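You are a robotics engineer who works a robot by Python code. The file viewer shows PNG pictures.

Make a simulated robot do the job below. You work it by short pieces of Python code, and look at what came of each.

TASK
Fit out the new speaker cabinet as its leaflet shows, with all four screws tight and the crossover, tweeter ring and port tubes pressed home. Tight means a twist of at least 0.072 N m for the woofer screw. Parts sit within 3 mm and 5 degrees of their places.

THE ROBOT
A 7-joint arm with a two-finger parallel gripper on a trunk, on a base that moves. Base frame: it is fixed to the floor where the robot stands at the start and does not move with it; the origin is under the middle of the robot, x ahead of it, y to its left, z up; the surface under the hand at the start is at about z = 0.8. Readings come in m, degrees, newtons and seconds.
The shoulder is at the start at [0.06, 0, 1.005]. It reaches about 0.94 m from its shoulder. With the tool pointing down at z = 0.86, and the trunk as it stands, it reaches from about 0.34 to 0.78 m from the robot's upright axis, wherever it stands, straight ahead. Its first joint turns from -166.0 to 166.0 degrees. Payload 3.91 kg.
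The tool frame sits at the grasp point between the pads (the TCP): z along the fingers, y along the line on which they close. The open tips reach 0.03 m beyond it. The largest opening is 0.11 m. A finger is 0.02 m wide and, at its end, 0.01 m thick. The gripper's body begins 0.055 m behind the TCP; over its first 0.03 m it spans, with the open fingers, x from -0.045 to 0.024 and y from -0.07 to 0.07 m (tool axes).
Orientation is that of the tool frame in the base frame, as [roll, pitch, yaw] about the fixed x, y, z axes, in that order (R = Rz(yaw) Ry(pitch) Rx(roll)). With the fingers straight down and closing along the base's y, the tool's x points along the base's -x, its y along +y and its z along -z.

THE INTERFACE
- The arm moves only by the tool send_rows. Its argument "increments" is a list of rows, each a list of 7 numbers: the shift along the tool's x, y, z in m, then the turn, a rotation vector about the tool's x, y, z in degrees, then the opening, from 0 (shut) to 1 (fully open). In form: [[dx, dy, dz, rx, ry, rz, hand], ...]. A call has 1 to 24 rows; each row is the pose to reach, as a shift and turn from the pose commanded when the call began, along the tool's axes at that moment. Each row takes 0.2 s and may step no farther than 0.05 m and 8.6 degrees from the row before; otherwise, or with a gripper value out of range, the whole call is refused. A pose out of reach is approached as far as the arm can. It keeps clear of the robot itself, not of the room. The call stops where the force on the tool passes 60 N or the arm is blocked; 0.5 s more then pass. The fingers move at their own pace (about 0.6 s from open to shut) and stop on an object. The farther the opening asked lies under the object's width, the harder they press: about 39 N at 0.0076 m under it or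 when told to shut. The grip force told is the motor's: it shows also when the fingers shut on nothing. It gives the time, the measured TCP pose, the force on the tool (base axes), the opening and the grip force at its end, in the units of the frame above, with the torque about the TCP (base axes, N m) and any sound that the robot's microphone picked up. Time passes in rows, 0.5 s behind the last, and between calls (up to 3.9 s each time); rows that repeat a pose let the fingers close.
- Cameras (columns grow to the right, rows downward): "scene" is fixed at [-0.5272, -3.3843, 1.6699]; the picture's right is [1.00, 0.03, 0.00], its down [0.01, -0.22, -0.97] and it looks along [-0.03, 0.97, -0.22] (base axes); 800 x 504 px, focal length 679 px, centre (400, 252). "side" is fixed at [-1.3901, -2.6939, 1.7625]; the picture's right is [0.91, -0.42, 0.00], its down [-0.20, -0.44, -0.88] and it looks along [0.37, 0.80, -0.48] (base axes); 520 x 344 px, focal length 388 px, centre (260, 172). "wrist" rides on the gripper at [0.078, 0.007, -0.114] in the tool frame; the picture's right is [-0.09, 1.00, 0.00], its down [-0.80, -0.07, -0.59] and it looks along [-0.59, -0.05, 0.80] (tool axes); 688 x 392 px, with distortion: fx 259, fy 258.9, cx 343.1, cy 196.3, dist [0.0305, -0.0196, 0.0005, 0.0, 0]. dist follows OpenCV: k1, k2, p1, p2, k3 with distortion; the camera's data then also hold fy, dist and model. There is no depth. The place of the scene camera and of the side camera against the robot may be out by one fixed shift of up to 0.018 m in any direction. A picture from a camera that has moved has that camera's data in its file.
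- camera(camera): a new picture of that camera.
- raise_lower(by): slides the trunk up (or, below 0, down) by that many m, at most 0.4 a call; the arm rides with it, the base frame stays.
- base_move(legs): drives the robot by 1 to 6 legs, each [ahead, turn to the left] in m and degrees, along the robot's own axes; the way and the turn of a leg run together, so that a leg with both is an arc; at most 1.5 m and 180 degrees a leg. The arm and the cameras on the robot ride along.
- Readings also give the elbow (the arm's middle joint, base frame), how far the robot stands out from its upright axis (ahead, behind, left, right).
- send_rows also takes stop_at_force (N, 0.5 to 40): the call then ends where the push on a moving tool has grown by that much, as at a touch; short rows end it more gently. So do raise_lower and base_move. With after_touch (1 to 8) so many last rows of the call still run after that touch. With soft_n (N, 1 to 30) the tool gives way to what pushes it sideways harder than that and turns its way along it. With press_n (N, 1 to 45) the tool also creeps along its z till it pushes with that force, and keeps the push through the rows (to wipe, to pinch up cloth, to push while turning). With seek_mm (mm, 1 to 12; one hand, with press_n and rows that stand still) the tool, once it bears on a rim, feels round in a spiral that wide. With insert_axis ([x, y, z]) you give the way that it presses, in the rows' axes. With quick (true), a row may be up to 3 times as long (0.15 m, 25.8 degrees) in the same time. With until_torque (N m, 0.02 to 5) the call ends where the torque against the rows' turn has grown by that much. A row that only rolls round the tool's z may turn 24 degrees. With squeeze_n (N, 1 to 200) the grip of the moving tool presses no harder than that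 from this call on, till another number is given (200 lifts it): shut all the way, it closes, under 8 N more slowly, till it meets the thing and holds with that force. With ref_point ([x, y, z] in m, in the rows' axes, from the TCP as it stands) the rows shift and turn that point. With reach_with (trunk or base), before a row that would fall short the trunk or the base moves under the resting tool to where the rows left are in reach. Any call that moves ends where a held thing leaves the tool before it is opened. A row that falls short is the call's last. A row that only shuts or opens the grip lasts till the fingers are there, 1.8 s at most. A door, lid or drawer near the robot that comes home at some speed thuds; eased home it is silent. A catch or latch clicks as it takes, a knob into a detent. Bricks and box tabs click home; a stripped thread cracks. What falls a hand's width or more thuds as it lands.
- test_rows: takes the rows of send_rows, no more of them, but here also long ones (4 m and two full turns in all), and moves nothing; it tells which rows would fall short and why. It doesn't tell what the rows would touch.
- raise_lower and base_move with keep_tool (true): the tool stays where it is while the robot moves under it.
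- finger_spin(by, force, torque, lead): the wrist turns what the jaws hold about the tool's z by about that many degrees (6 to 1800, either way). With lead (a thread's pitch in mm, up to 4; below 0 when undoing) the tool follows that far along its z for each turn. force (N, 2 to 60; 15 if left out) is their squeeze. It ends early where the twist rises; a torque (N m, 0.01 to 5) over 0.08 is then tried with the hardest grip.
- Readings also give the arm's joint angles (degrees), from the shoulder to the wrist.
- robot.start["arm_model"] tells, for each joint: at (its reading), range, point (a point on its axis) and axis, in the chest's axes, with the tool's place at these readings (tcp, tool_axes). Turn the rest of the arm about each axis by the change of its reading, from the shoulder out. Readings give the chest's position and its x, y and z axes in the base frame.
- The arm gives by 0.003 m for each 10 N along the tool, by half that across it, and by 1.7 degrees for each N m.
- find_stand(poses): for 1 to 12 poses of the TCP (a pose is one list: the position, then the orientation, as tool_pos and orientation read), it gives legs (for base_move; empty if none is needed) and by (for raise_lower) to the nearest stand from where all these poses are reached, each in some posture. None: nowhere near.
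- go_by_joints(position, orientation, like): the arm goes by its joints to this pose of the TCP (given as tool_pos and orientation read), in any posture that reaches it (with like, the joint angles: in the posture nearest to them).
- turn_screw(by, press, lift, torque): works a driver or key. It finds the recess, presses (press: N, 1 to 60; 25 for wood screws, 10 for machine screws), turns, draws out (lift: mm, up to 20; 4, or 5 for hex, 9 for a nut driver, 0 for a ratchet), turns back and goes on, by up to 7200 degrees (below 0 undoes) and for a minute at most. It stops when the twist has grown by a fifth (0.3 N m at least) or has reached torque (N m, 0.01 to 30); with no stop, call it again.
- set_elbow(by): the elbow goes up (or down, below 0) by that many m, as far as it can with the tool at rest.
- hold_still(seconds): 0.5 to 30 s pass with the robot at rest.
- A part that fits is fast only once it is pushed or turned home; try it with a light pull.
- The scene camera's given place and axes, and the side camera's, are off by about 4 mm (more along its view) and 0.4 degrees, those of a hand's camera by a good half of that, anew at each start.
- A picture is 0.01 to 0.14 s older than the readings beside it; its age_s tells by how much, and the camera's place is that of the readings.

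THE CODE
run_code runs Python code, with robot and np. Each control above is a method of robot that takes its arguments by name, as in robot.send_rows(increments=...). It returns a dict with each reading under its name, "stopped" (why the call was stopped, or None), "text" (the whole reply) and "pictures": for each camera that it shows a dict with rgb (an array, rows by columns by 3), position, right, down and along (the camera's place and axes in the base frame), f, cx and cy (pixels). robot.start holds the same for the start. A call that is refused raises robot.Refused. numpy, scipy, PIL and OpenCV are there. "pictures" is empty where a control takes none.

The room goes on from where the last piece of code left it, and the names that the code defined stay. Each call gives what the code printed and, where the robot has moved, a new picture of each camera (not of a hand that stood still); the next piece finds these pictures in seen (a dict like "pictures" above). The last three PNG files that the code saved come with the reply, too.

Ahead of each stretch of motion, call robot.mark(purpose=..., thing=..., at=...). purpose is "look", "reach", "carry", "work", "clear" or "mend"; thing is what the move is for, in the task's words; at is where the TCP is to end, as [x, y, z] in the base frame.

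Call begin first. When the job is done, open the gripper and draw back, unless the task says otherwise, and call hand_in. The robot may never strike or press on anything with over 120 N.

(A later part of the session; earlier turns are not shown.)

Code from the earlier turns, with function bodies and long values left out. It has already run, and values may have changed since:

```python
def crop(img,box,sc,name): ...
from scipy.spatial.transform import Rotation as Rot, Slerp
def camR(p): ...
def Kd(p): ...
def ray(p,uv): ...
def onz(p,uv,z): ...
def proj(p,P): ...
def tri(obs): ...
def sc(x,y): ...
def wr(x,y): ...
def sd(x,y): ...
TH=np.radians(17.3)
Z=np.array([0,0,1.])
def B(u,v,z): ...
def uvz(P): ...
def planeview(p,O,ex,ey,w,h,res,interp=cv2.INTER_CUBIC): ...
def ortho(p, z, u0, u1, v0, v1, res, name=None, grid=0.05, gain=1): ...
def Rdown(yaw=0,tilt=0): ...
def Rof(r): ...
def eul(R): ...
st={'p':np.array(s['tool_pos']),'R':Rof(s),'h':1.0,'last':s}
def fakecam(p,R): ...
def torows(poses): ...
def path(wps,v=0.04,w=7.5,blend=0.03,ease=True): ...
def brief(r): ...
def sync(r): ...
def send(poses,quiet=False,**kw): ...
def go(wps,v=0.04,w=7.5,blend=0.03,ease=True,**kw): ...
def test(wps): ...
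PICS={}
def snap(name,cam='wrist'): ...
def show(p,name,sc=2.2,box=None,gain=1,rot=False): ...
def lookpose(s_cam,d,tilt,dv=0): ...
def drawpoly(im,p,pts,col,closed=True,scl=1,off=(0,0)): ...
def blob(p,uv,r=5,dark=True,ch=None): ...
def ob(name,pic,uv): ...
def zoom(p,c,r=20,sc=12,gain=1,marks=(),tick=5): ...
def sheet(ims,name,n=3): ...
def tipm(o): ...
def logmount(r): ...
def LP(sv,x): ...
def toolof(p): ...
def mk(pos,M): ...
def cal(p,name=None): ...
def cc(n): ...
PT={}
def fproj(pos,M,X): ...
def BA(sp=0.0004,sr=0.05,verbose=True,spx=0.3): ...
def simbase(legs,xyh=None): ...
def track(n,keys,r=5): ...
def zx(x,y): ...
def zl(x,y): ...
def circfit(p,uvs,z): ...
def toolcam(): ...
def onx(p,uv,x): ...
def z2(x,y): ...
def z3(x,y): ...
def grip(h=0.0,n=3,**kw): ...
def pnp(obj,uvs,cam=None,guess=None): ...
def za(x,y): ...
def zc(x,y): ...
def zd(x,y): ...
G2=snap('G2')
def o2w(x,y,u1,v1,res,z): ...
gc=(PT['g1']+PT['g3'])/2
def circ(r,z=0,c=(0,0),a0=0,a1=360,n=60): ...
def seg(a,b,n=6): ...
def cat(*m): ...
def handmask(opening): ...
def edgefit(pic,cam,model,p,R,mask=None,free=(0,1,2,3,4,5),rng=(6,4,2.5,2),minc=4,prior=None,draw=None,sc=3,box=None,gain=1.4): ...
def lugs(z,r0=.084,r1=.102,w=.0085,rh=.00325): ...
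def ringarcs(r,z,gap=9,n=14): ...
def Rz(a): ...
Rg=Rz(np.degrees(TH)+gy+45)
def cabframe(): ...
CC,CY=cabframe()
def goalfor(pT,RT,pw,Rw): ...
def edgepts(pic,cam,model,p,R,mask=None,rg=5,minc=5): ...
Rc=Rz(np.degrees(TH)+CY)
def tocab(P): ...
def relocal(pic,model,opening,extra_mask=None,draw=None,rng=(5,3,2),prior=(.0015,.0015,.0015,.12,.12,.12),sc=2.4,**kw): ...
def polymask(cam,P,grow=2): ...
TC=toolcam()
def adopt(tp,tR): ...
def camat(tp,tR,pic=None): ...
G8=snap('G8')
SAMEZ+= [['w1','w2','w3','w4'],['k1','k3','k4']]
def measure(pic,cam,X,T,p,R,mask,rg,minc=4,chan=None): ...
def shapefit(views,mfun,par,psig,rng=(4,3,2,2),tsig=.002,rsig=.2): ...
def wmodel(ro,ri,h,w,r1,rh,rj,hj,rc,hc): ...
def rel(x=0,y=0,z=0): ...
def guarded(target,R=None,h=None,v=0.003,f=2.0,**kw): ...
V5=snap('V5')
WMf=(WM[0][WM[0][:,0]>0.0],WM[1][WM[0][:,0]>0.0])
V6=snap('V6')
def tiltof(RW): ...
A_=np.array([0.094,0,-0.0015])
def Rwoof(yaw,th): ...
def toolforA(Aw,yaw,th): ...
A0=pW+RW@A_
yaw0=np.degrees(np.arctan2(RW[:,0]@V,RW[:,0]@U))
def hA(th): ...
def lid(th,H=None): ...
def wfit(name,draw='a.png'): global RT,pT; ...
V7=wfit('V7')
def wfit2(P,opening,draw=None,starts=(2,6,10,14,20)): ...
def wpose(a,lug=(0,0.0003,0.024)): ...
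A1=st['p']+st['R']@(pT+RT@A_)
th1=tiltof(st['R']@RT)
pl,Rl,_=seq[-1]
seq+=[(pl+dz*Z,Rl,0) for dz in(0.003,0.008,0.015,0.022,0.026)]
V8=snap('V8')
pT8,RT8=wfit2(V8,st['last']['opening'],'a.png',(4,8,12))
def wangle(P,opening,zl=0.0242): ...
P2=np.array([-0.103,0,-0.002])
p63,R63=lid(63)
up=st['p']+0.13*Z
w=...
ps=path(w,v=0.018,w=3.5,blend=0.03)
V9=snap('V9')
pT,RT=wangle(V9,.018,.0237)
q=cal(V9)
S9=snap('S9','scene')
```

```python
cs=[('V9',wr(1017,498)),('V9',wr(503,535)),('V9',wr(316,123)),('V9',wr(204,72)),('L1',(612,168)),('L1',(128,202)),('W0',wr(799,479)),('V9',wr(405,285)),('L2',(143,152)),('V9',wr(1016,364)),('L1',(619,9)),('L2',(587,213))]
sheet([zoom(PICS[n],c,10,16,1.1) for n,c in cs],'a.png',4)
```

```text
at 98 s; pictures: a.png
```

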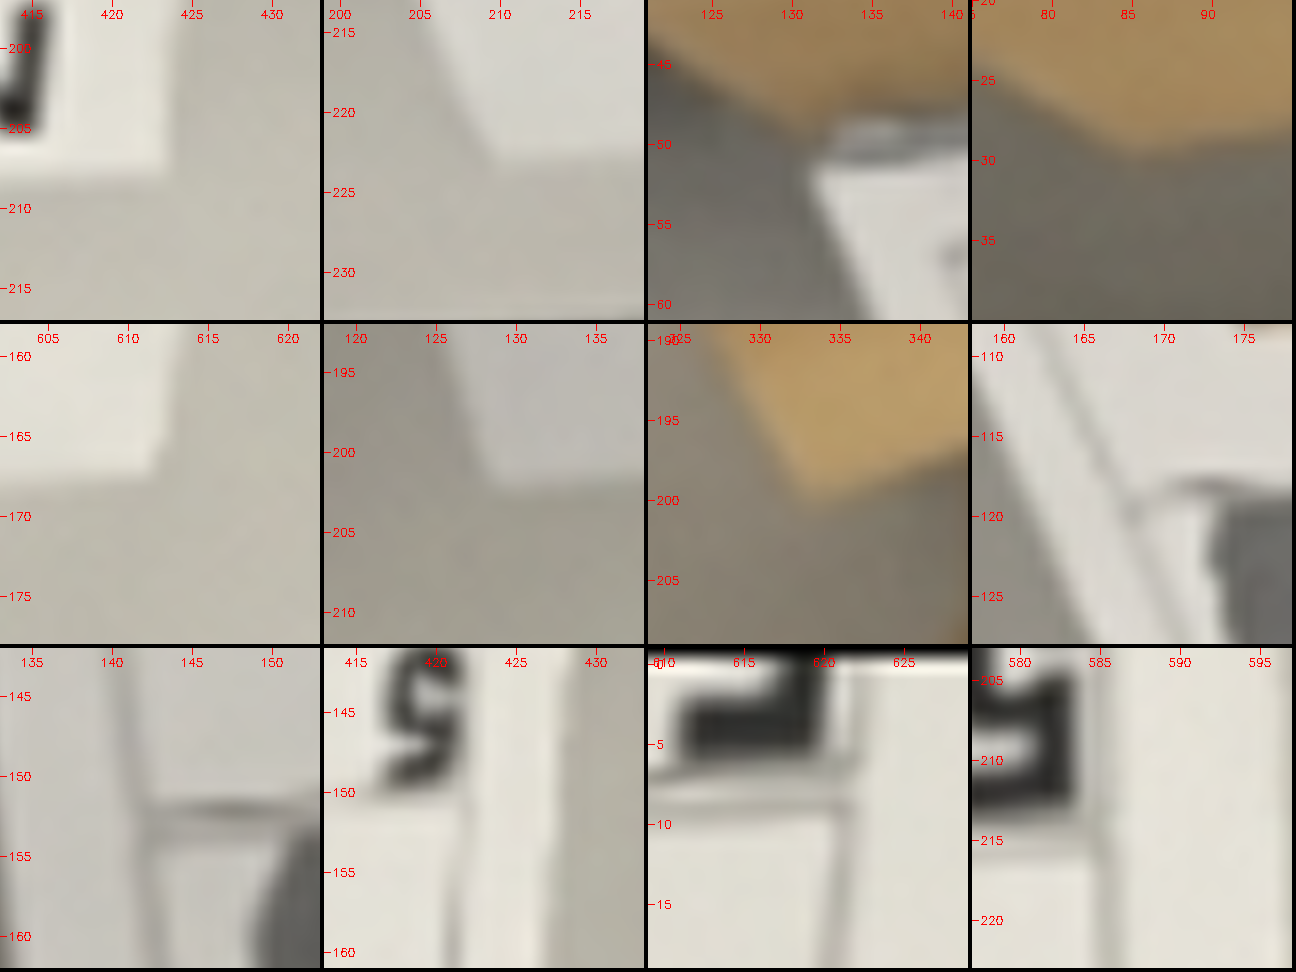

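```python
ob('lTL','V9',(423.4,208.0));ob('lTL','L1',(611.6,167.4));ob('lTR','V9',(209.6,222.9));ob('lTR','L1',(128.4,202.2))
ob('lBR','V9',(131.1,51.5));ob('cFR','V9',(84.8,29.7));ob('cFR','W0',(333.1,200.4))
ob('fR1','V9',(168.0,119.2));ob('fR1','L2',(142.1,152.9));ob('fL2','V9',(421.6,150.3));ob('fL2','L1',(621.6,7.8));ob('fL2','L2',(585.1,215.0))
SAMEZ[0].append('cFR');SAMEZ.append(['lTL','lTR'])
BA(0.001,0.1,verbose=False);TC=toolcam()
CC,CY=cabframe();Rc=Rz(np.degrees(TH)+CY);print(uvz(CC),CY)
pT,RT=wangle(V9,.018,.0238)
for nm,(a,b) in {'BA':(cc('V9')['tp'],cc('V9')['tR']),'cam':toolof(V9),'read':V9['tool'],'cmd':(st['p'],st['R'])}.items():
    print(nm,uvz(a),eul(b).round(2),'tip',tocab(a+b@(pT+RT@P2)),'axes',eul(Rc.T@b@RT).round(2))
print(tocab(PT['cFR']),tocab(PT['cFL']))
# gasket lug length
def gmodel(ro,ri,w,r1,rh): return cat(ringarcs(ro,0),circ(ri,0),lugs(0,.085,r1,w,rh))
gp,ps_=shapefit([(G2,cc('G2'),gc,Rg,handmask(.033)),(G8,cal(G8),CC+.003*Z,Rc,handmask(.044))],gmodel,[.0835,.073,.0085,.102,.00325],np.array([.002]*5),tsig=.001)
```

```text
cost 84.4 dof 124 t mm [-1.8 -2.1  1. ] [0.5 0.3 0.6] r deg [ 0.19 -0.1  -0.03] [0.07 0.1  0.07] fing [ 1.5 -0.5 -0.2]
[('pegL', 'X6', array([ 0.6, -1.2]))]
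[0.4905 0.1481 0.9502] 0.5568447864068196
  in hand lug [0.0003 0.0002 0.0238] [-179.48   10.25  179.8 ] 0.24 95
BA [0.4579 0.1461 1.1583] [ 179.38   54.69 -162.87] tip [-0.095  -0.0007  0.0147] axes [  0.98 -64.94  -0.53]
cam [0.4574 0.1462 1.1581] [ 179.35   54.67 -162.88] tip [-0.0956 -0.0005  0.0145] axes [  1.03 -64.92  -0.55]
read [0.4585 0.1477 1.1566] [ 179.4   54.8 -162.9] tip [-0.0941  0.001   0.0129] axes [  0.96 -65.05  -0.55]
cmd [0.4576 0.148  1.1586] [-179.93   55.05 -162.42] tip [-0.0941  0.      0.0147] axes [  0.04 -65.29   0.22]
[ 0.1224 -0.3005 -0.    ] [0.1223 0.1288 0.    ]
par [ 84.02  73.12   8.85 102.96   3.14] rms 0.2
[[ 0.46  0.04 -1.64  0.   -0.08  0.  ]
 [ 0.83  0.14 -0.28  0.02 -0.13  0.13]]
at 98 s; pictures: none, as the robot has not moved
```

```python
adopt(cc('V9')['tp']*0.7+0.3*V9['tool'][0],cc('V9')['tR'])
RT=Rot.from_euler('xyz',[180.3,10.1,179.85],degrees=True).as_matrix();pT=np.array([.0003,.0002,.0238])-RT@[.094,0,0]
Hh=CC+Rc@[-0.1008,0,0.003]
p65,R65=lid(65)
go([(p65+0.005*Z,R65,None)],v=0.004,w=1)
def tipstate(name):
    global pT,RT
    P=snap(name);pT,RT=wangle(P,.018,.0238);a,b=toolof(P);c,d=P['tool']
    a=(a+c)/2;b=Rot.from_matrix([b,d]).mean().as_matrix()
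    print(name,'tip',(tocab(a+b@(pT+RT@P2))*1e3).round(1),'theta',round(tiltof(b@RT),2),'y axis',(Rc.T@b@RT[:,1]).round(4),'dev',(uvz(a-st['p'])*1e3).round(1),uvz(Rot.from_matrix(b@st['R'].T).as_rotvec(degrees=True)).round(2))
    return a,b
a,b=tipstate('V10')
```

```text
t 98.5 uvz [0.4516 0.1501 1.1505] ori [-179.6, 55.0, -162.5] F(uvz) [ -0.1   0.4 -11. ] T(uvz) [0.05 0.13 0.01] open 0.0179 ff 39.1 q [50.8, 37.0, 117.7, 125.1, -15.6, 22.8, -21.4] | stop: None
   > joints allow a turn about the tool's z of: [260.0, -200.0]
   > stops so far: 1
  in hand lug [0.0003 0.0004 0.0238] [179.87  10.4  179.72] 0.26 93
V10 tip [-98.9   0.9   6.8] theta 65.43 y axis [ 0.0121  0.9999 -0.0097] dev [ 0.5  1.7 -0.6] [-0.27 -0.14 -0.38]
at 99 s; pictures: scene, wrist, side
```

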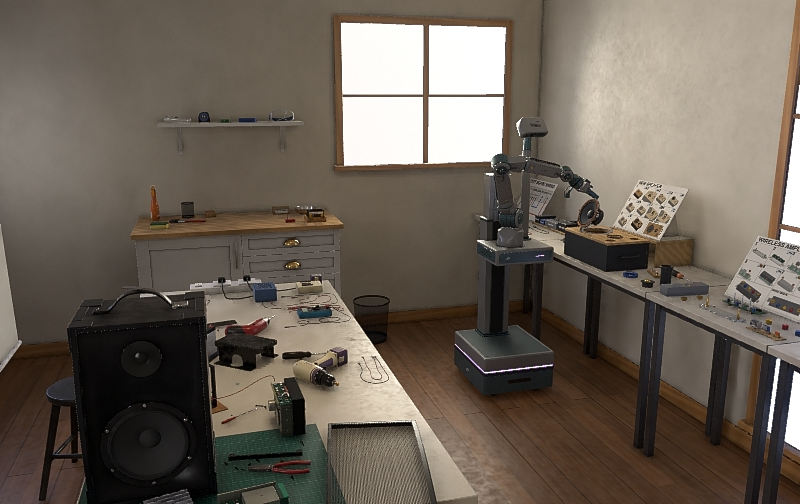

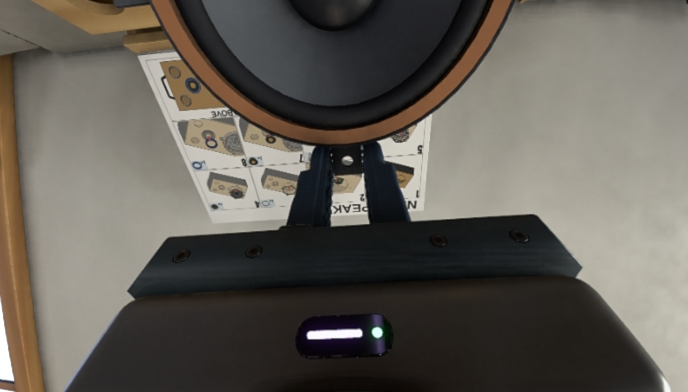

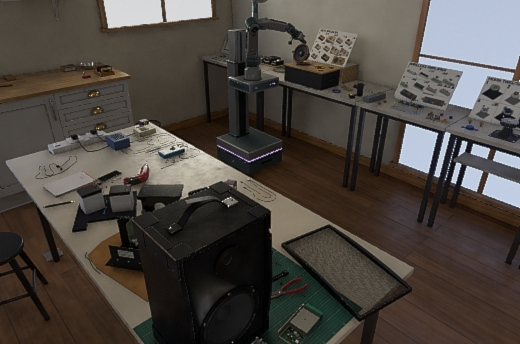

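```python
LM=cat(seg(tocab(PT['lTL']),tocab(PT['lTR']),30),seg(tocab(PT['lBL']),tocab(PT['lTL']),20),seg(tocab(PT['lBR']),tocab(PT['lTR']),20),
       seg((.1222,-.3,0),(.1222,.128,0),50),seg((-.1,-.3003,0),(.122,-.3003,0),20),seg((-.1,.1283,0),(.122,.1283,0),20))
def woofmask():
    X=circ(.085,0,a0=-95,a1=97,n=40)[0];m=polymask(TC,pT+X@RT.T,2)
    for k in(1,3): m|=polymask(TC,pT+(np.array([(.08,-.01,0),(.104,-.01,0),(.104,.01,0),(.08,.01,0)])@Rz(90*k).T)@RT.T,2)
    m[135:180,325:370]=1
    return m
def tiploc(name,draw=None):
    global pT,RT
    P=snap(name) if name not in PICS else PICS[name];pT,RT=wangle(P,.018,.0238)
    a,b=relocal(P,LM,.018,woofmask(),draw,rng=(4,3,2),prior=(.0007,.0007,.0007,.07,.07,.07))
    print(name,'tip',(tocab(a+b@(pT+RT@P2))*1e3).round(1),'theta',round(tiltof(b@RT),2),'y axis',(Rc.T@b@RT[:,1]).round(4),'lug',(tocab(a+b@(pT+RT@[.094,0,0]))*1e3).round(1))
    return a,b
a,b=tiploc('V9');a,b=tiploc('V10','a.png')
```

```text
in hand lug [0.0003 0.0002 0.0238] [-179.48   10.25  179.8 ] 0.24 95
reloc: tool [0.4575 0.1462 1.1586] minus cmd (mm) [ 5.6 -1.4  7.1] rot vs cmd (uvz) [0.38 0.25 0.2 ] rms 0.1 57
V9 tip [-95.6  -0.6  15.1] theta 64.9 y axis [-0.0074  0.9999  0.0075] lug [-13.8  -1.4 194.3]
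  in hand lug [0.0004 0.0004 0.0238] [179.9   10.38 179.71] 0.28 94
reloc: tool [0.4523 0.1487 1.1518] minus cmd (mm) [0.4 1.1 0.3] rot vs cmd (uvz) [-0.31 -0.13 -0.4 ] rms 0.09 60
V10 tip [-99.1   0.2   7.7] theta 65.41 y axis [ 0.0118  0.9999 -0.0103] lug [-18.9   1.1 187.7]
at 99 s; pictures: a.png
```

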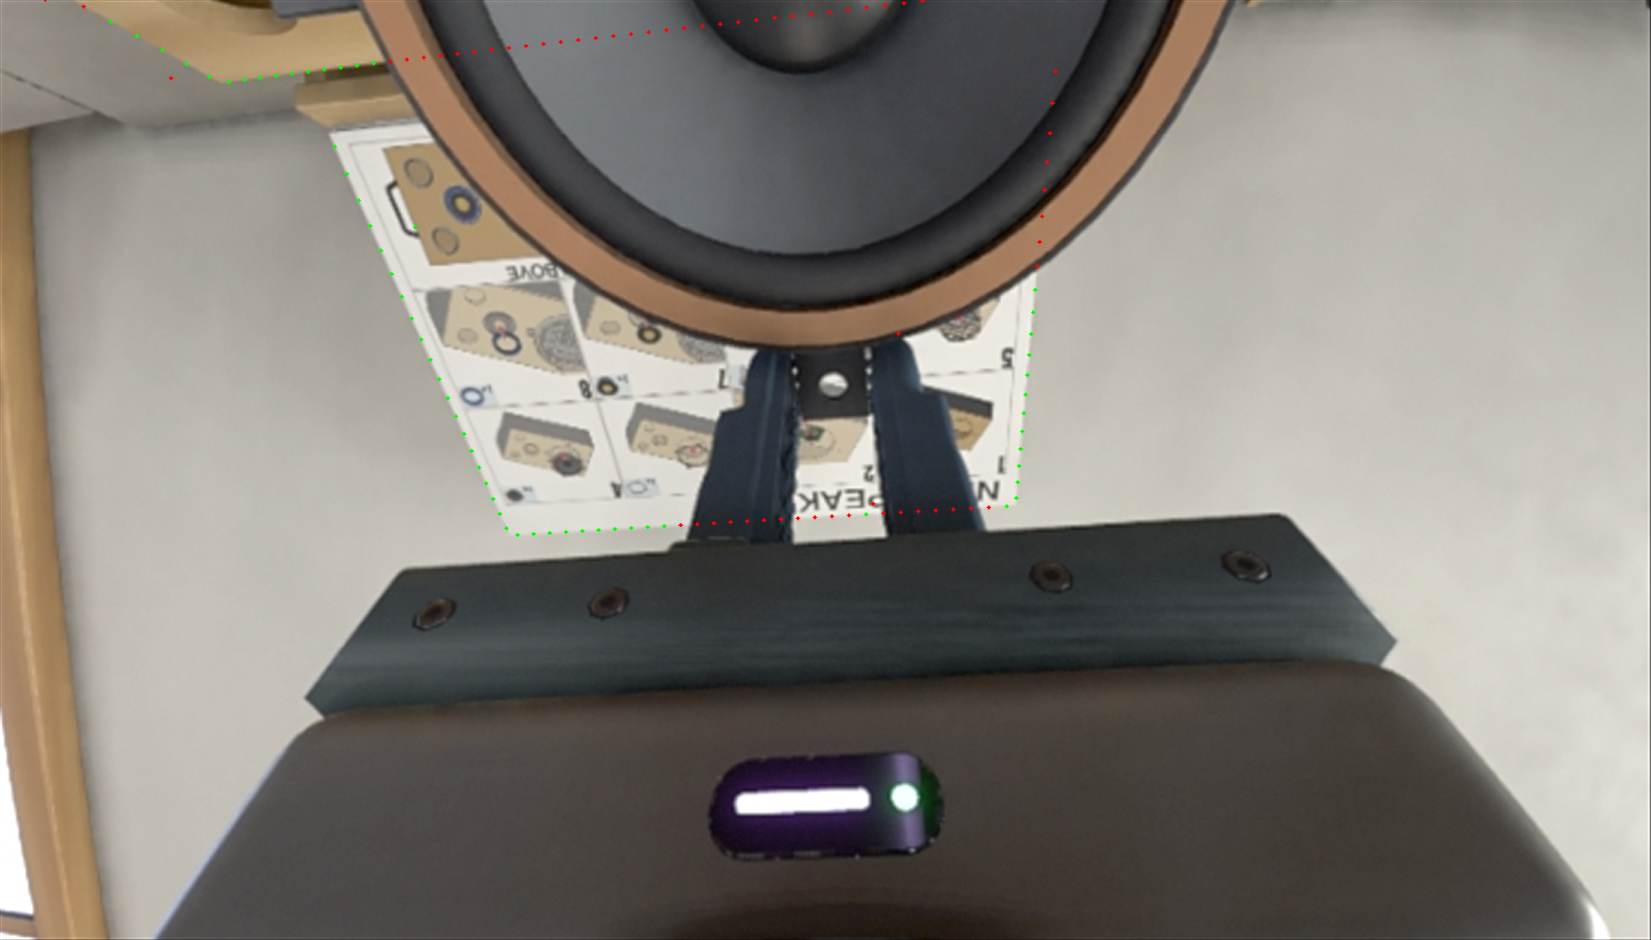

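```python
adopt(a,b)
go([(st['p']+Rc@[-0.0020,-0.0002,-0.0015],None,None)],v=0.003,ease=False,quiet=True)
r=guarded(st['p']-0.0075*Z,v=0.001,f=2.0)
a,b=tiploc('V11')
```

```text
t 101.4 uvz [0.4493 0.1496 1.1419] ori [-179.6, 54.9, -162.5] F(uvz) [  0.5  -0.1 -11.1] T(uvz) [-0.04  0.11  0.  ] open 0.0179 ff 38.9 q [50.8, 37.4, 116.9, 126.2, -16.0, 21.9, -21.8] | stop: stopped in row 8: the force on the tool changed by as much as was asked; the commanded pose now lies on the row's line, as far along as the tool got
   > joints allow a turn about the tool's z of: [260.0, -200.0]
   > stops so far: 1
   > stopped in row 8: the force on the tool changed by as much as was asked; the commanded pose now lies on the row's line, as far along as the tool got
  in hand lug [0.0003 0.0005 0.0238] [-180.     10.27  179.67] 0.25 95
reloc: tool [0.4495 0.1478 1.1441] minus cmd (mm) [-0.8 -0.7  2.2] rot vs cmd (uvz) [-0.    0.16  0.01] rms 0.1 52
V11 tip [-102.8   -0.8    0.3] theta 65.13 y axis [ 0.0096  0.9999 -0.0102] lug [-21.8   0.2 179.9]
at 101 s; pictures: scene, wrist, side
```

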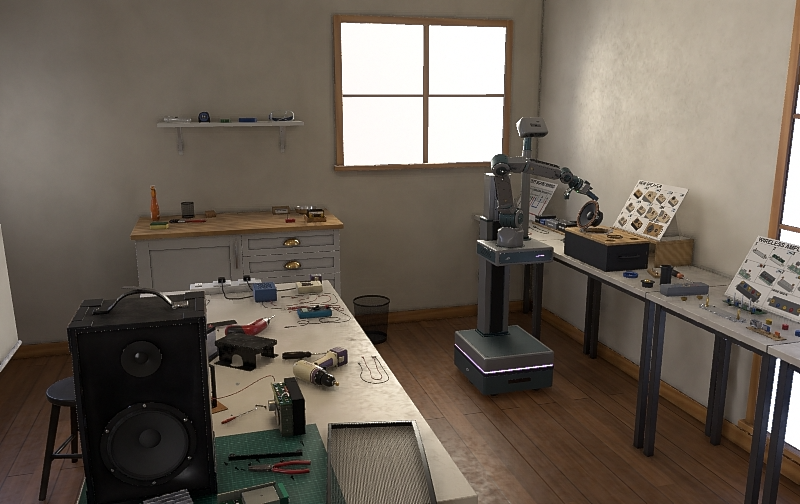

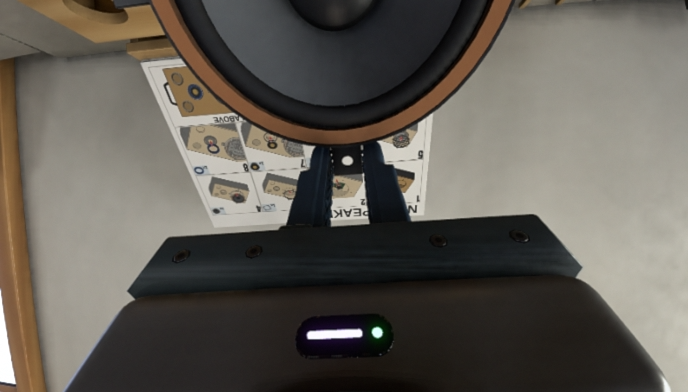

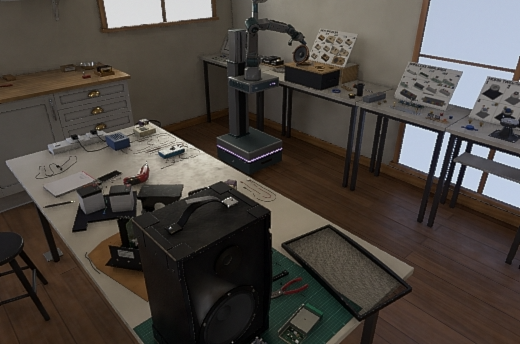

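```python
adopt(a,b)
robot.mark(purpose='mend',thing='woofer',at=list(st['p']+Rc@[0.0035,0.0005,0.003]))
p0=st['p'].copy()
send([(p0+Rc@d,st['R'],0) for d in([0,0,.003],[0.0005,0,.006],[.0025,.0004,.0065],[.0035,.0006,.006])],quiet=True)
a,b=tiploc('V12')
```

```text
in hand lug [0.0003 0.0004 0.0238] [179.77  10.35 179.71] 0.29 95
reloc: tool [0.4534 0.1476 1.149 ] minus cmd (mm) [ 0.4 -0.8 -1.1] rot vs cmd (uvz) [ 0.04 -0.11  0.1 ] rms 0.07 61
V12 tip [-98.3  -0.9   5. ] theta 65.32 y axis [ 0.0119  0.9999 -0.0107] lug [-17.8   0.  184.9]
at 103 s; pictures: scene, wrist, side
```

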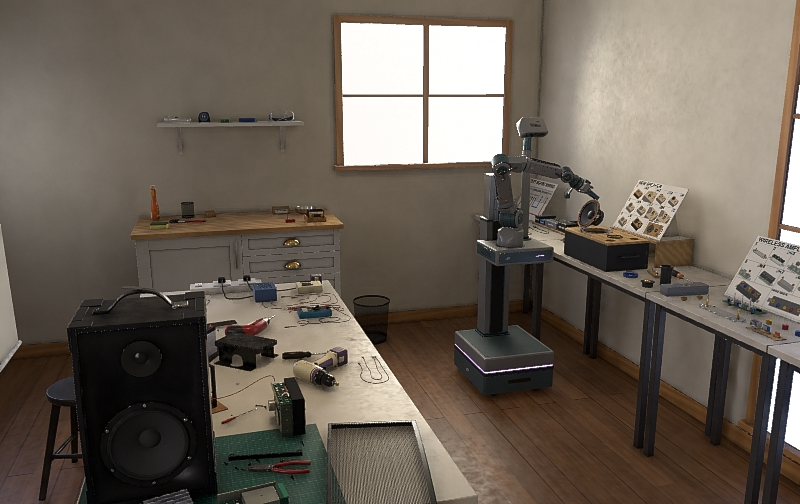

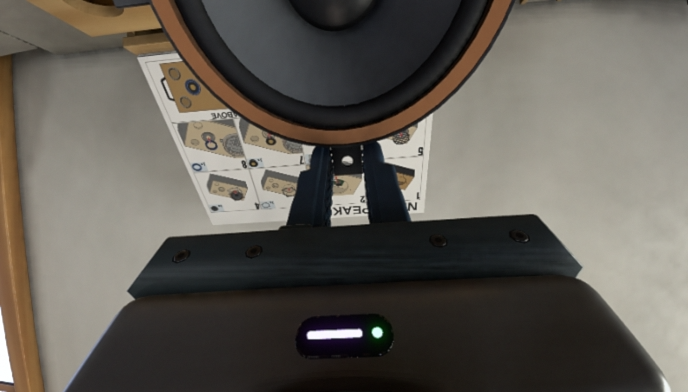

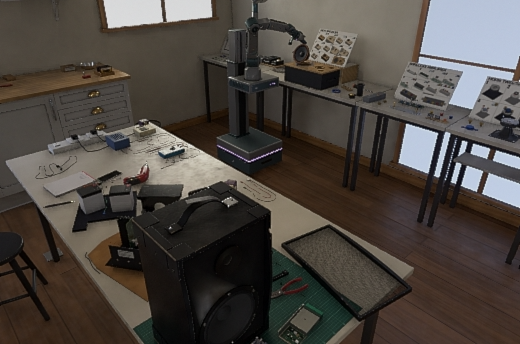

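```python
adopt(a,b)
r=guarded(st['p']+Rc@[0,0.0006,-0.0075],v=0.001,f=2.0)
a,b=tiploc('V13')
```

```text
t 104.4 uvz [0.4541 0.1506 1.1462] ori [-179.3, 55.0, -162.2] F(uvz) [ -0.2   0.5 -10.2] T(uvz) [-0.09  0.11  0.  ] open 0.0179 ff 38.9 q [50.5, 37.0, 117.1, 125.8, -15.8, 21.9, -21.5] | stop: stopped in row 7: the force on the tool changed by as much as was asked; the commanded pose now lies on the row's line, as far along as the tool got
   > joints allow a turn about the tool's z of: [260.0, -200.0]
   > stops so far: 1
   > stopped in row 7: the force on the tool changed by as much as was asked; the commanded pose now lies on the row's line, as far along as the tool got
  in hand lug [0.0003 0.0004 0.0238] [179.88  10.29 179.69] 0.26 93
reloc: tool [0.4529 0.1492 1.1469] minus cmd (mm) [-0.5  1.3  0.9] rot vs cmd (uvz) [-0.12  0.01 -0.01] rms 0.11 60
V13 tip [-99.    0.2   3. ] theta 65.26 y axis [ 0.0102  0.9999 -0.0121] lug [-18.3   1.6 182.7]
at 105 s; pictures: scene, wrist, side
```

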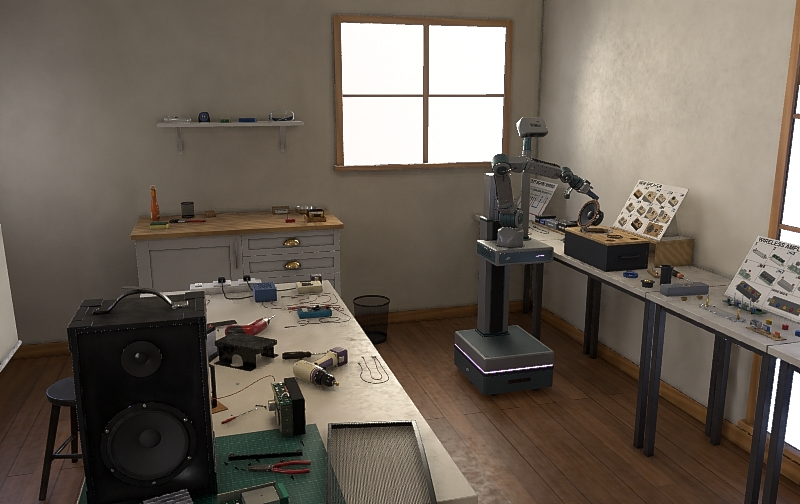

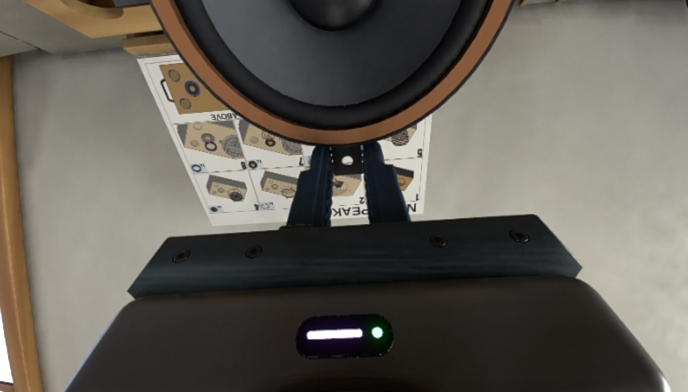

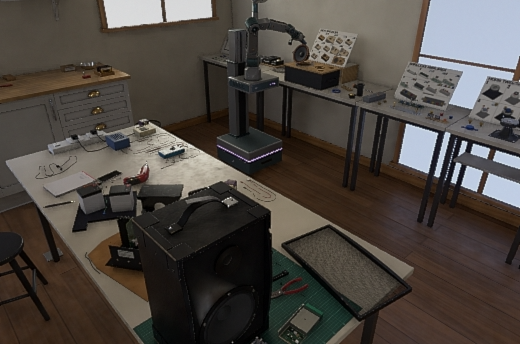

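```python
adopt(a,b)
def inhand(ang,lug=(.0002,.0004,.0242)):
    R_=Rot.from_euler('xyz',[179.95,ang,179.7],degrees=True).as_matrix();return np.array(lug)-R_@[.094,0,0],R_
pT,RT=inhand(9.9)
Hh=a+b@(pT+RT@P2);thn=tiltof(b@RT);print(tocab(Hh),thn)
def lidrows(t0,t1,ang0,ang1,dz0,dz1,step=2.5,dH=np.zeros(3)):
    n=int(np.ceil(abs(t0-t1)/step))+1;wt=np.ones(n);wt[0]=wt[-1]=.5;f=np.cumsum(wt)/wt.sum()
    def pose(x):
        Rw_=Rwoof(CY,t0+(t1-t0)*x);return goalfor(*inhand(ang0+(ang1-ang0)*x),Hh+dH*x-Rw_@P2,Rw_)
    pa,Ra=pose(0);dR=Rot.from_matrix(st['R']@Ra.T).as_rotvec();dp=st['p']-pa-dz0*Z;print('start mismatch',(uvz(dp)*1e3).round(1),np.degrees(uvz(dR)).round(2))
    out=[]
    for x in f:
        p_,R_=pose(x);out.append((p_+(dz0+(dz1-dz0)*min(1,3*x))*Z+dp*(1-x),Rot.from_rotvec(dR*(1-x)).as_matrix()@R_,0))
    return out
robot.mark(purpose='carry',thing='woofer',at=list(B(0.584,0.149,0.981)))
send(lidrows(thn,45,9.9,9.9,0,-0.0012))
a,b=tiploc('V14','a.png')
```

```text
[-0.0998  0.0003  0.0034] 64.86108531122869
start mismatch [-0.   1.7  0. ] [-0.66 -0.01 -0.53]
t 106.6 uvz [0.5157 0.15   1.1113] ori [179.7, 35.2, -162.6] F(uvz) [ 2.2  0.7 -4.2] T(uvz) [-0.01  0.17 -0.02] open 0.0179 ff 38.9 q [23.2, 23.4, 92.9, 110.9, -13.3, 37.9, -18.7] | stop: None
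   > joints allow a turn about the tool's z of: [220.0, -200.0]
   > stops so far: 1
  in hand lug [0.0004 0.0001 0.0238] [-179.51    9.48  179.86] 0.27 92
reloc: tool [0.5163 0.1485 1.1122] minus cmd (mm) [ 1.5  0.4 -0.8] rot vs cmd (uvz) [-0.14 -0.02 -0.1 ] rms 0.12 44
V14 tip [-99.7   0.8   2.5] theta 44.61 y axis [-0.0025  1.      0.0058] lug [ 39.2   0.3 142.3]
at 107 s; pictures: scene, wrist, side, a.png
```

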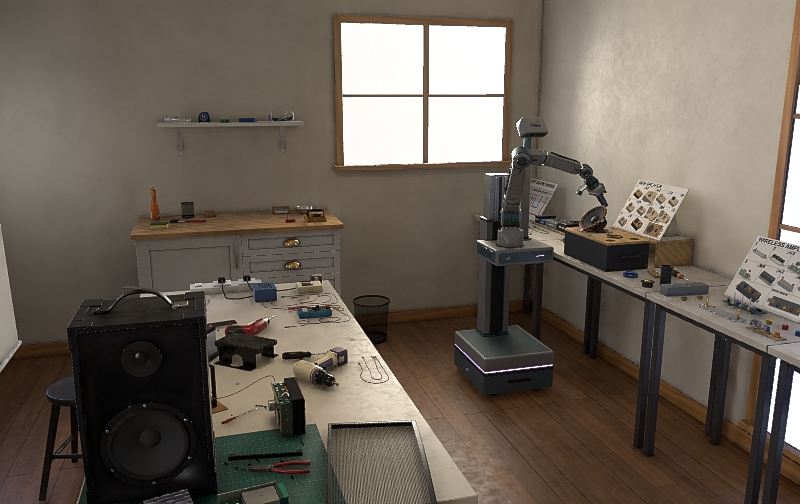

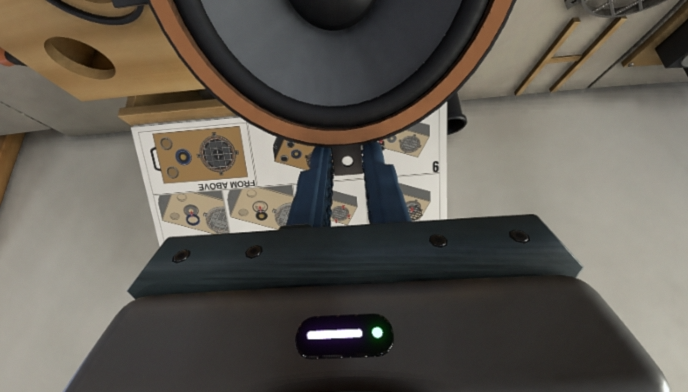

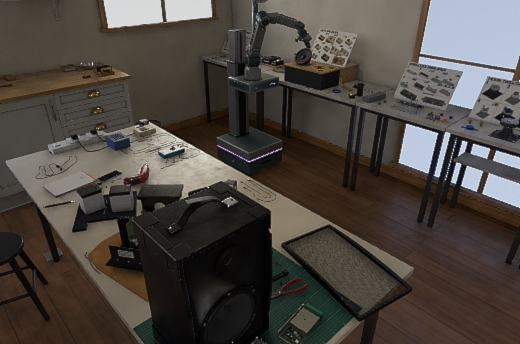

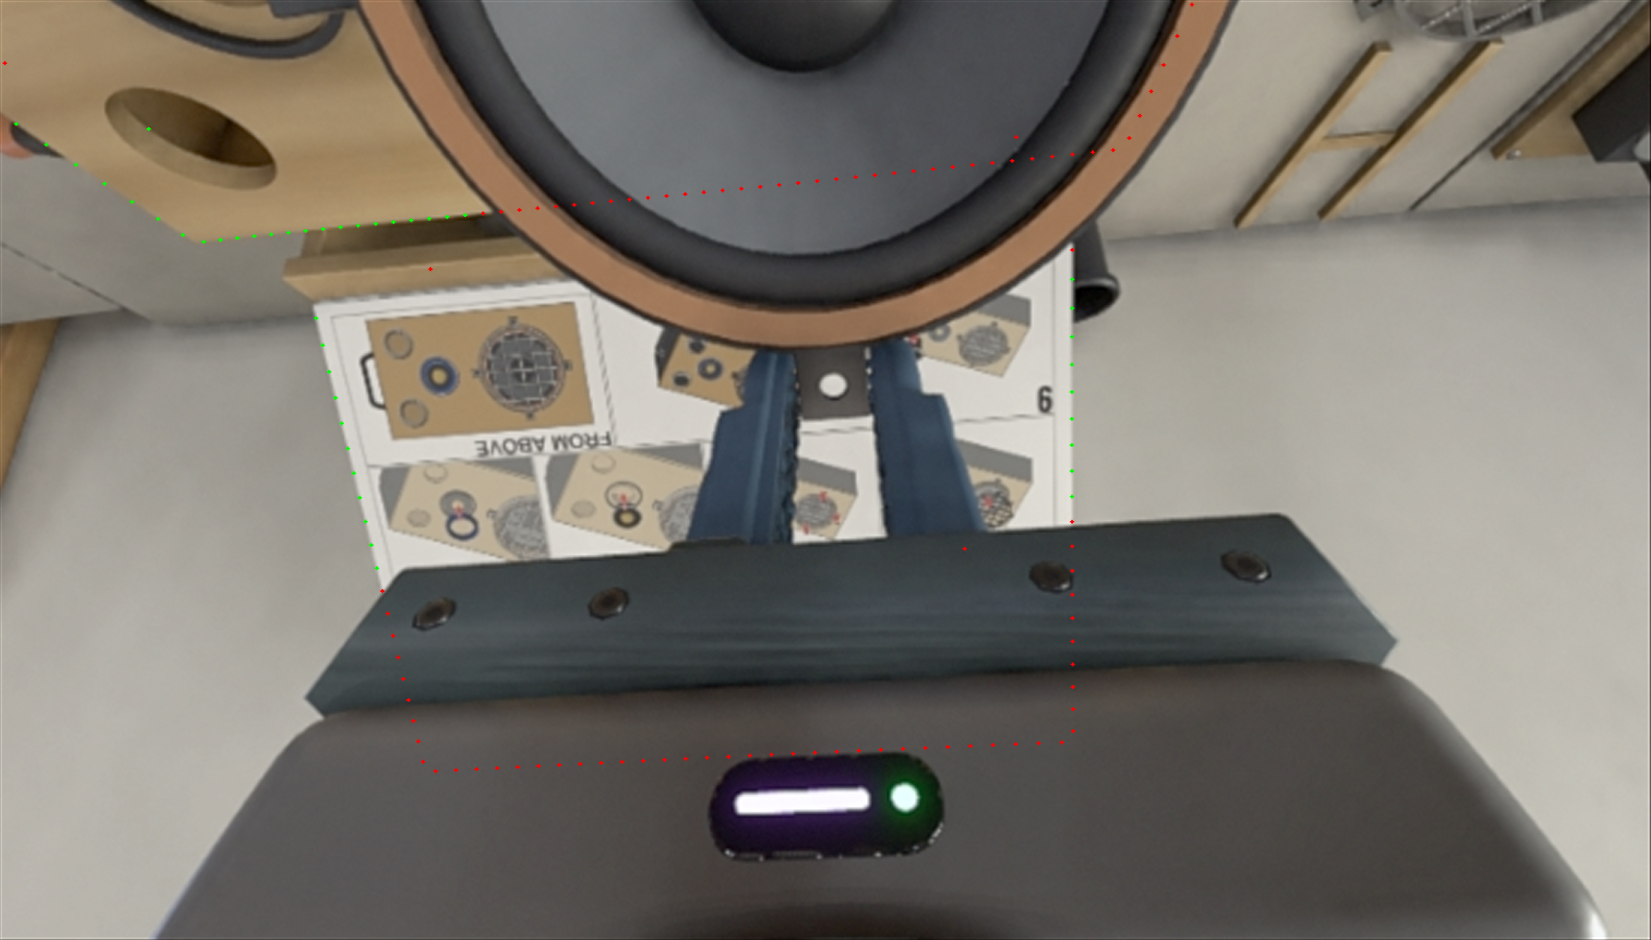

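```python
Hh=CC+Rc@[-0.1003,0.0002,0.003]
# keep the command's own offset from the true pose: it is what loads the hinge
send(lidrows(45,18,9.7,5.0,-0.0012,-0.0012,dH=Rc@[0,0,0.0003]))
a,b=tiploc('V15','a.png')
```

```text
start mismatch [0.6 0.1 0.5] [-0.   0.2  0. ]
t 109.5 uvz [0.5723 0.1505 1.0361] ori [180.0, 13.2, -162.6] F(uvz) [ 0.9 -0.7 -5. ] T(uvz) [-0.02  0.12  0.06] open 0.0179 ff 39.2 q [-17.7, 31.4, 61.4, 95.4, -27.6, 57.6, -5.2] | stop: None
   > joints allow a turn about the tool's z of: [200.0, -190.0]
   > stops so far: 1
  in hand lug [ 0.0002 -0.0002  0.0238] [-178.31    4.16  179.83] 0.34 90
reloc: tool [0.5718 0.1485 1.0372] minus cmd (mm) [ 0.  -0.1 -1.5] rot vs cmd (uvz) [ 0.04 -0.12  0.1 ] rms 0.14 61
V15 tip [-101.1   -0.3    3.3] theta 17.29 y axis [-0.0087  0.9995  0.0302] lug [86.4 -0.5 63.7]
at 109 s; pictures: scene, wrist, side, a.png
```

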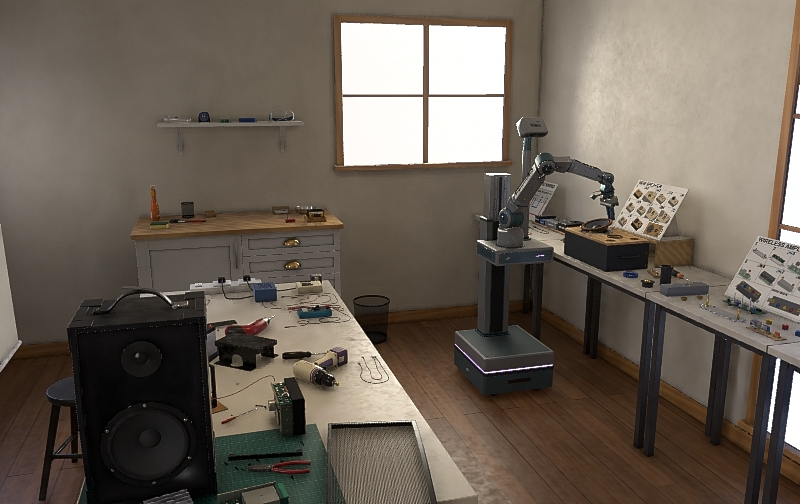

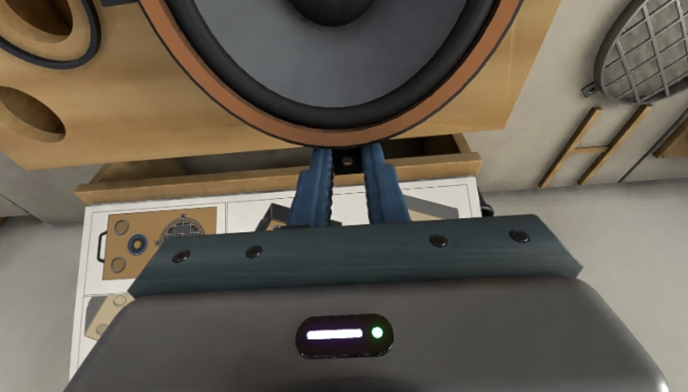

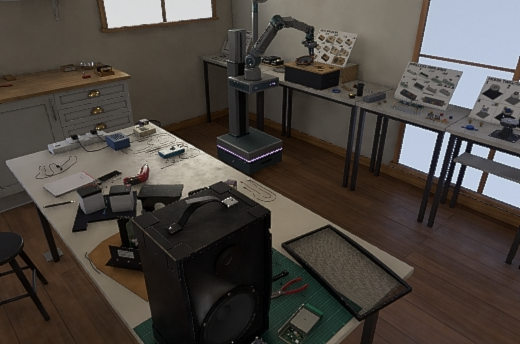

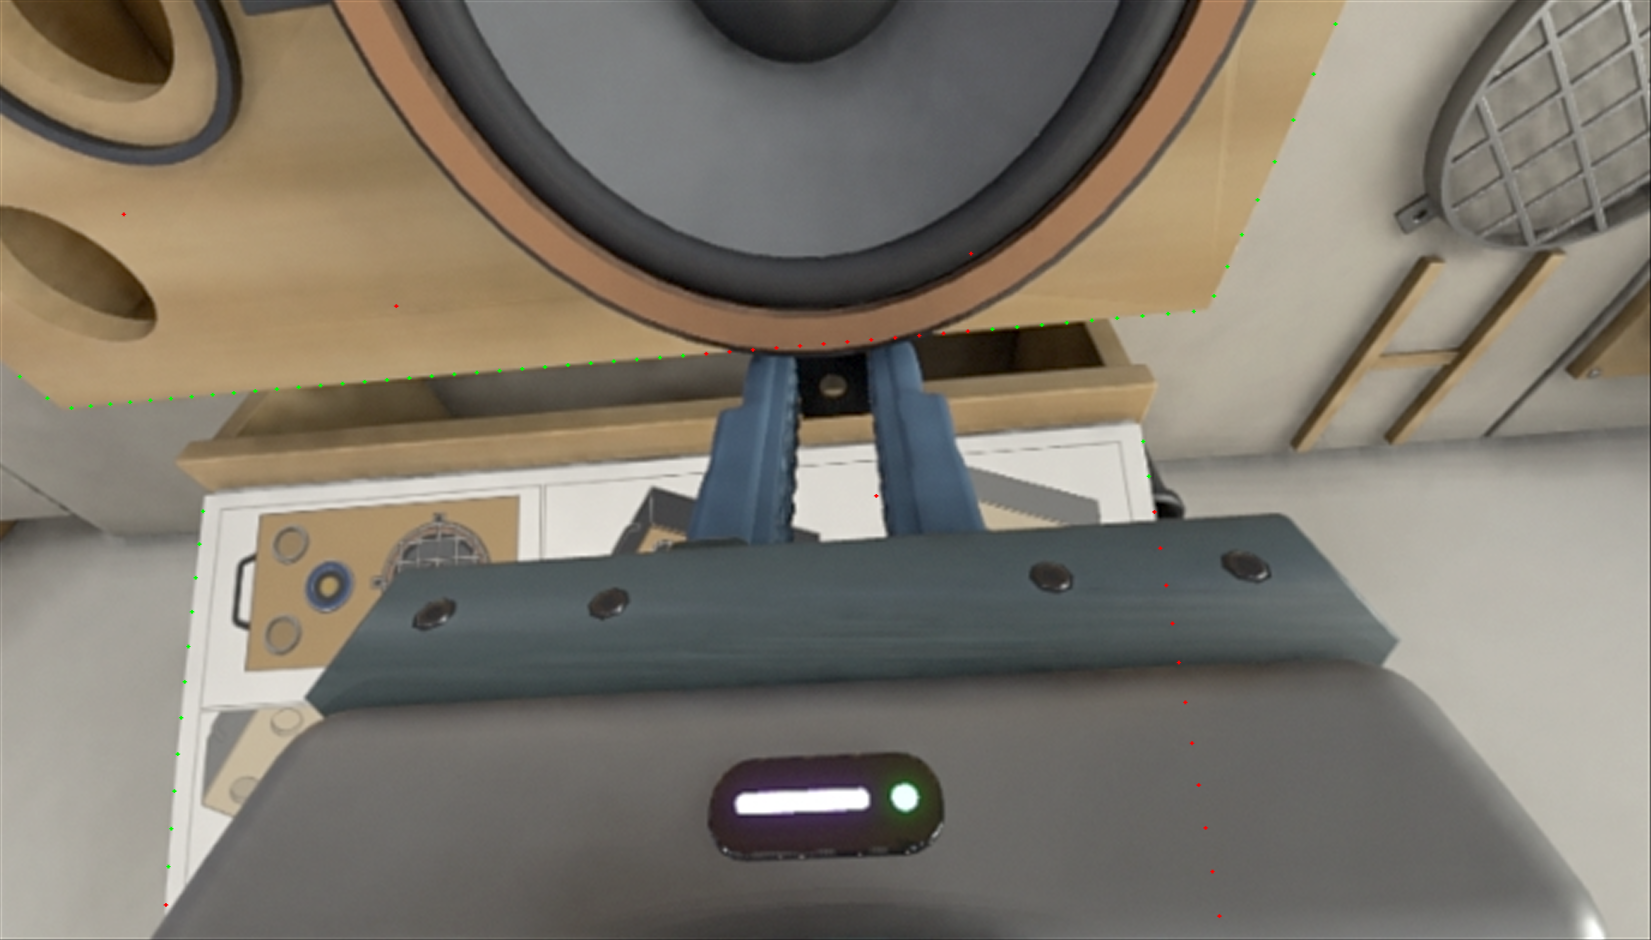

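```python
Hh=CC+Rc@[-0.1003,0.0002,0.0033]
r=send(lidrows(18,4.5,5.0,1.5,-0.0012,-0.0012,step=2,dH=Rc@[-0.0015,0.0002,0.0]))
a,b=tiploc('V16','a.png')
print('centre',tocab(a+b@pT),eul(Rc.T@b@RT))
```

```text
start mismatch [ 0.  0. -0.] [0. 0. 0.]
t 111.5 uvz [0.5846 0.1501 0.9897] ori [179.8, 3.4, -162.5] F(uvz) [ 2.2  0.1 -4. ] T(uvz) [-0.05  0.06  0.05] open 0.0179 ff 38.7 q [-27.9, 38.1, 54.4, 89.5, -32.1, 66.0, -1.9] | stop: None
   > joints allow a turn about the tool's z of: [200.0, -190.0]
   > stops so far: 1
  in hand lug [ 0.0002 -0.0001  0.0238] [-178.2     0.53  179.71] 0.33 92
reloc: tool [0.5849 0.1488 0.9918] minus cmd (mm) [ 1.  -0.1 -2.1] rot vs cmd (uvz) [ 0.12 -0.3   0.05] rms 0.07 53
V16 tip [-100.9   -0.2    2.6] theta 3.83 y axis [-0.0028  0.9994  0.0344] lug [95.5 -0.2 17.8]
centre [ 0.0017 -0.0002  0.0115] [ 1.9729 -3.8345  0.0312]
at 112 s; pictures: scene, wrist, side, a.png
```

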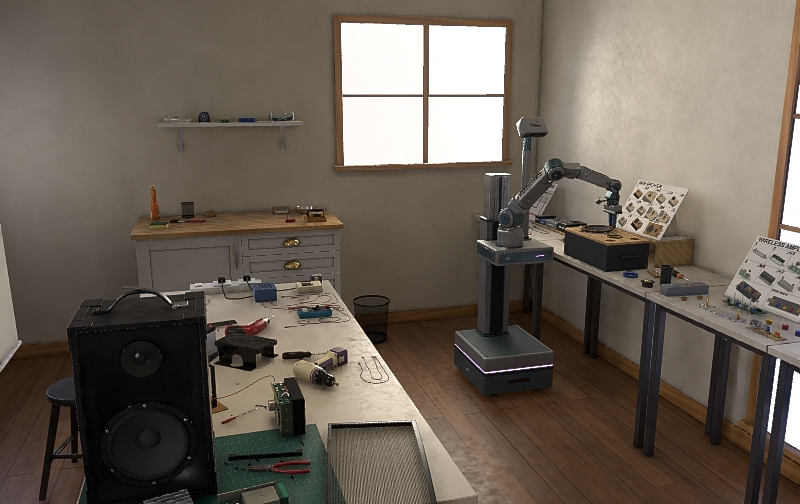

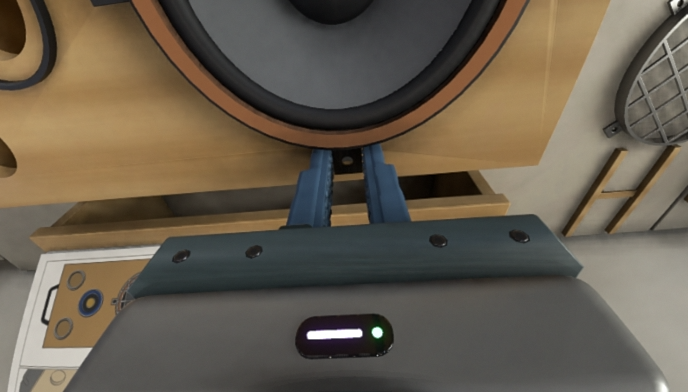

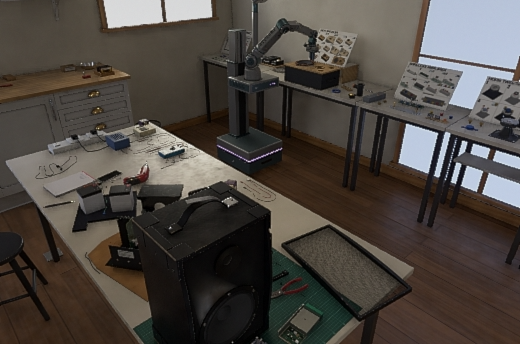

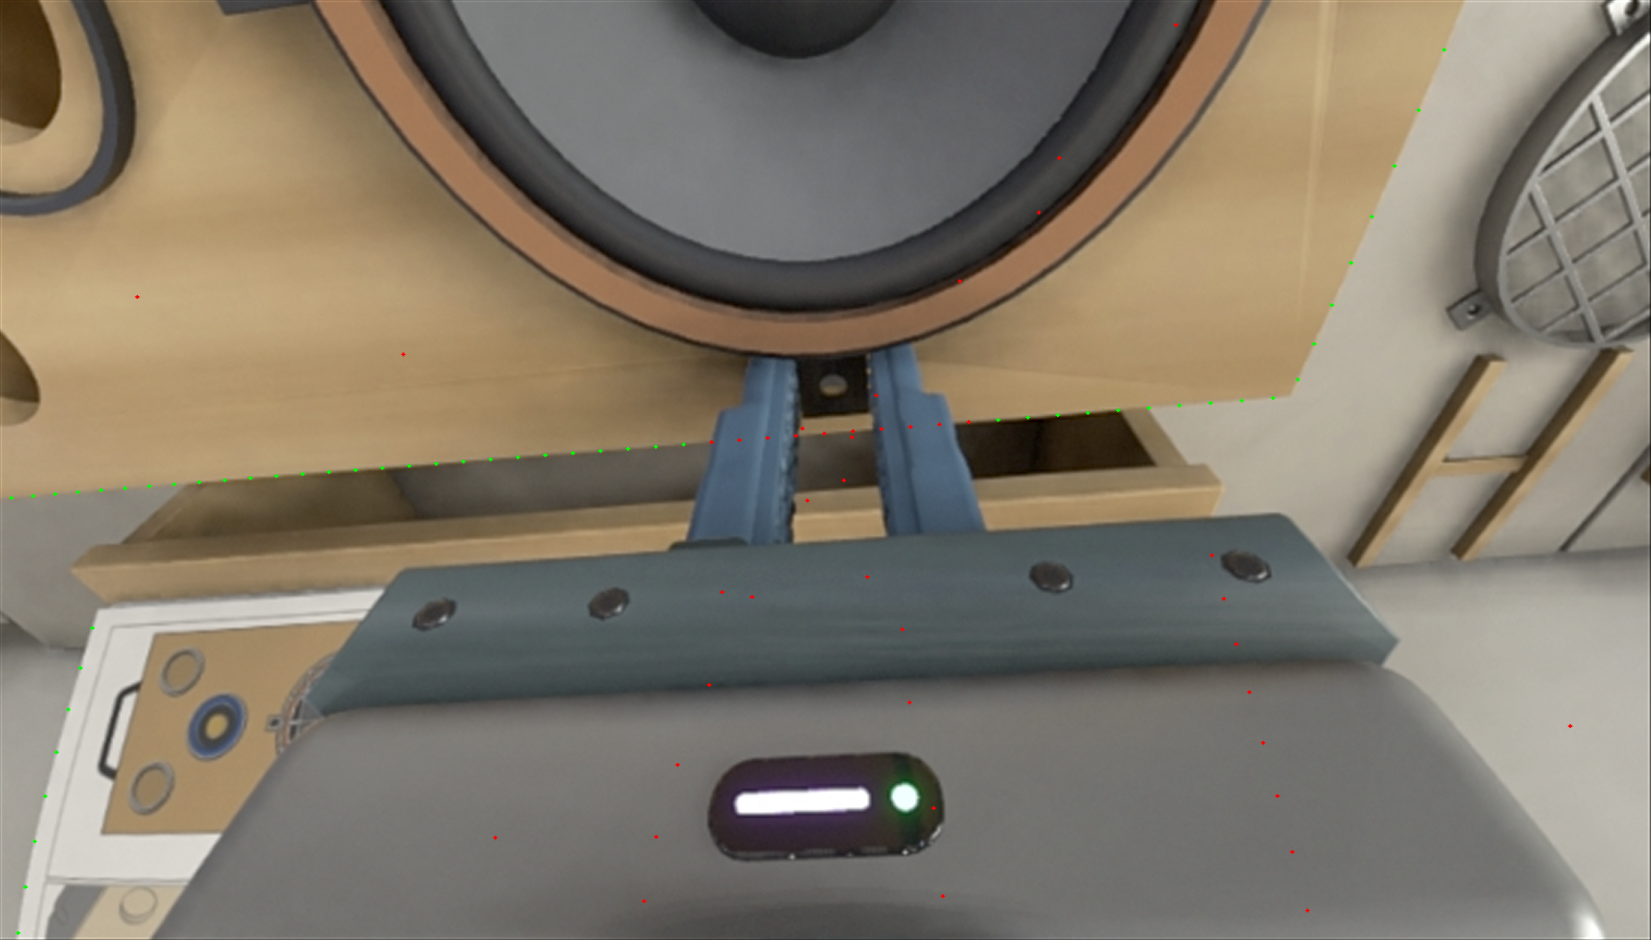

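```python
q=camat(a,b,PICS['V16'])
sheet([zoom(PICS['V16'],(347,162),20,20,2.0,[proj(q,CC+Rc@[.103,y,.003]) for y in(-.002,0,.002)]),zoom(PICS['V16'],(110,15),30,13,1.6,[proj(q,CC+Rc@[.009,-y,.003]) for y in(.09,.103)])],'a.png')
```

```text
at 112 s; pictures: a.png
```

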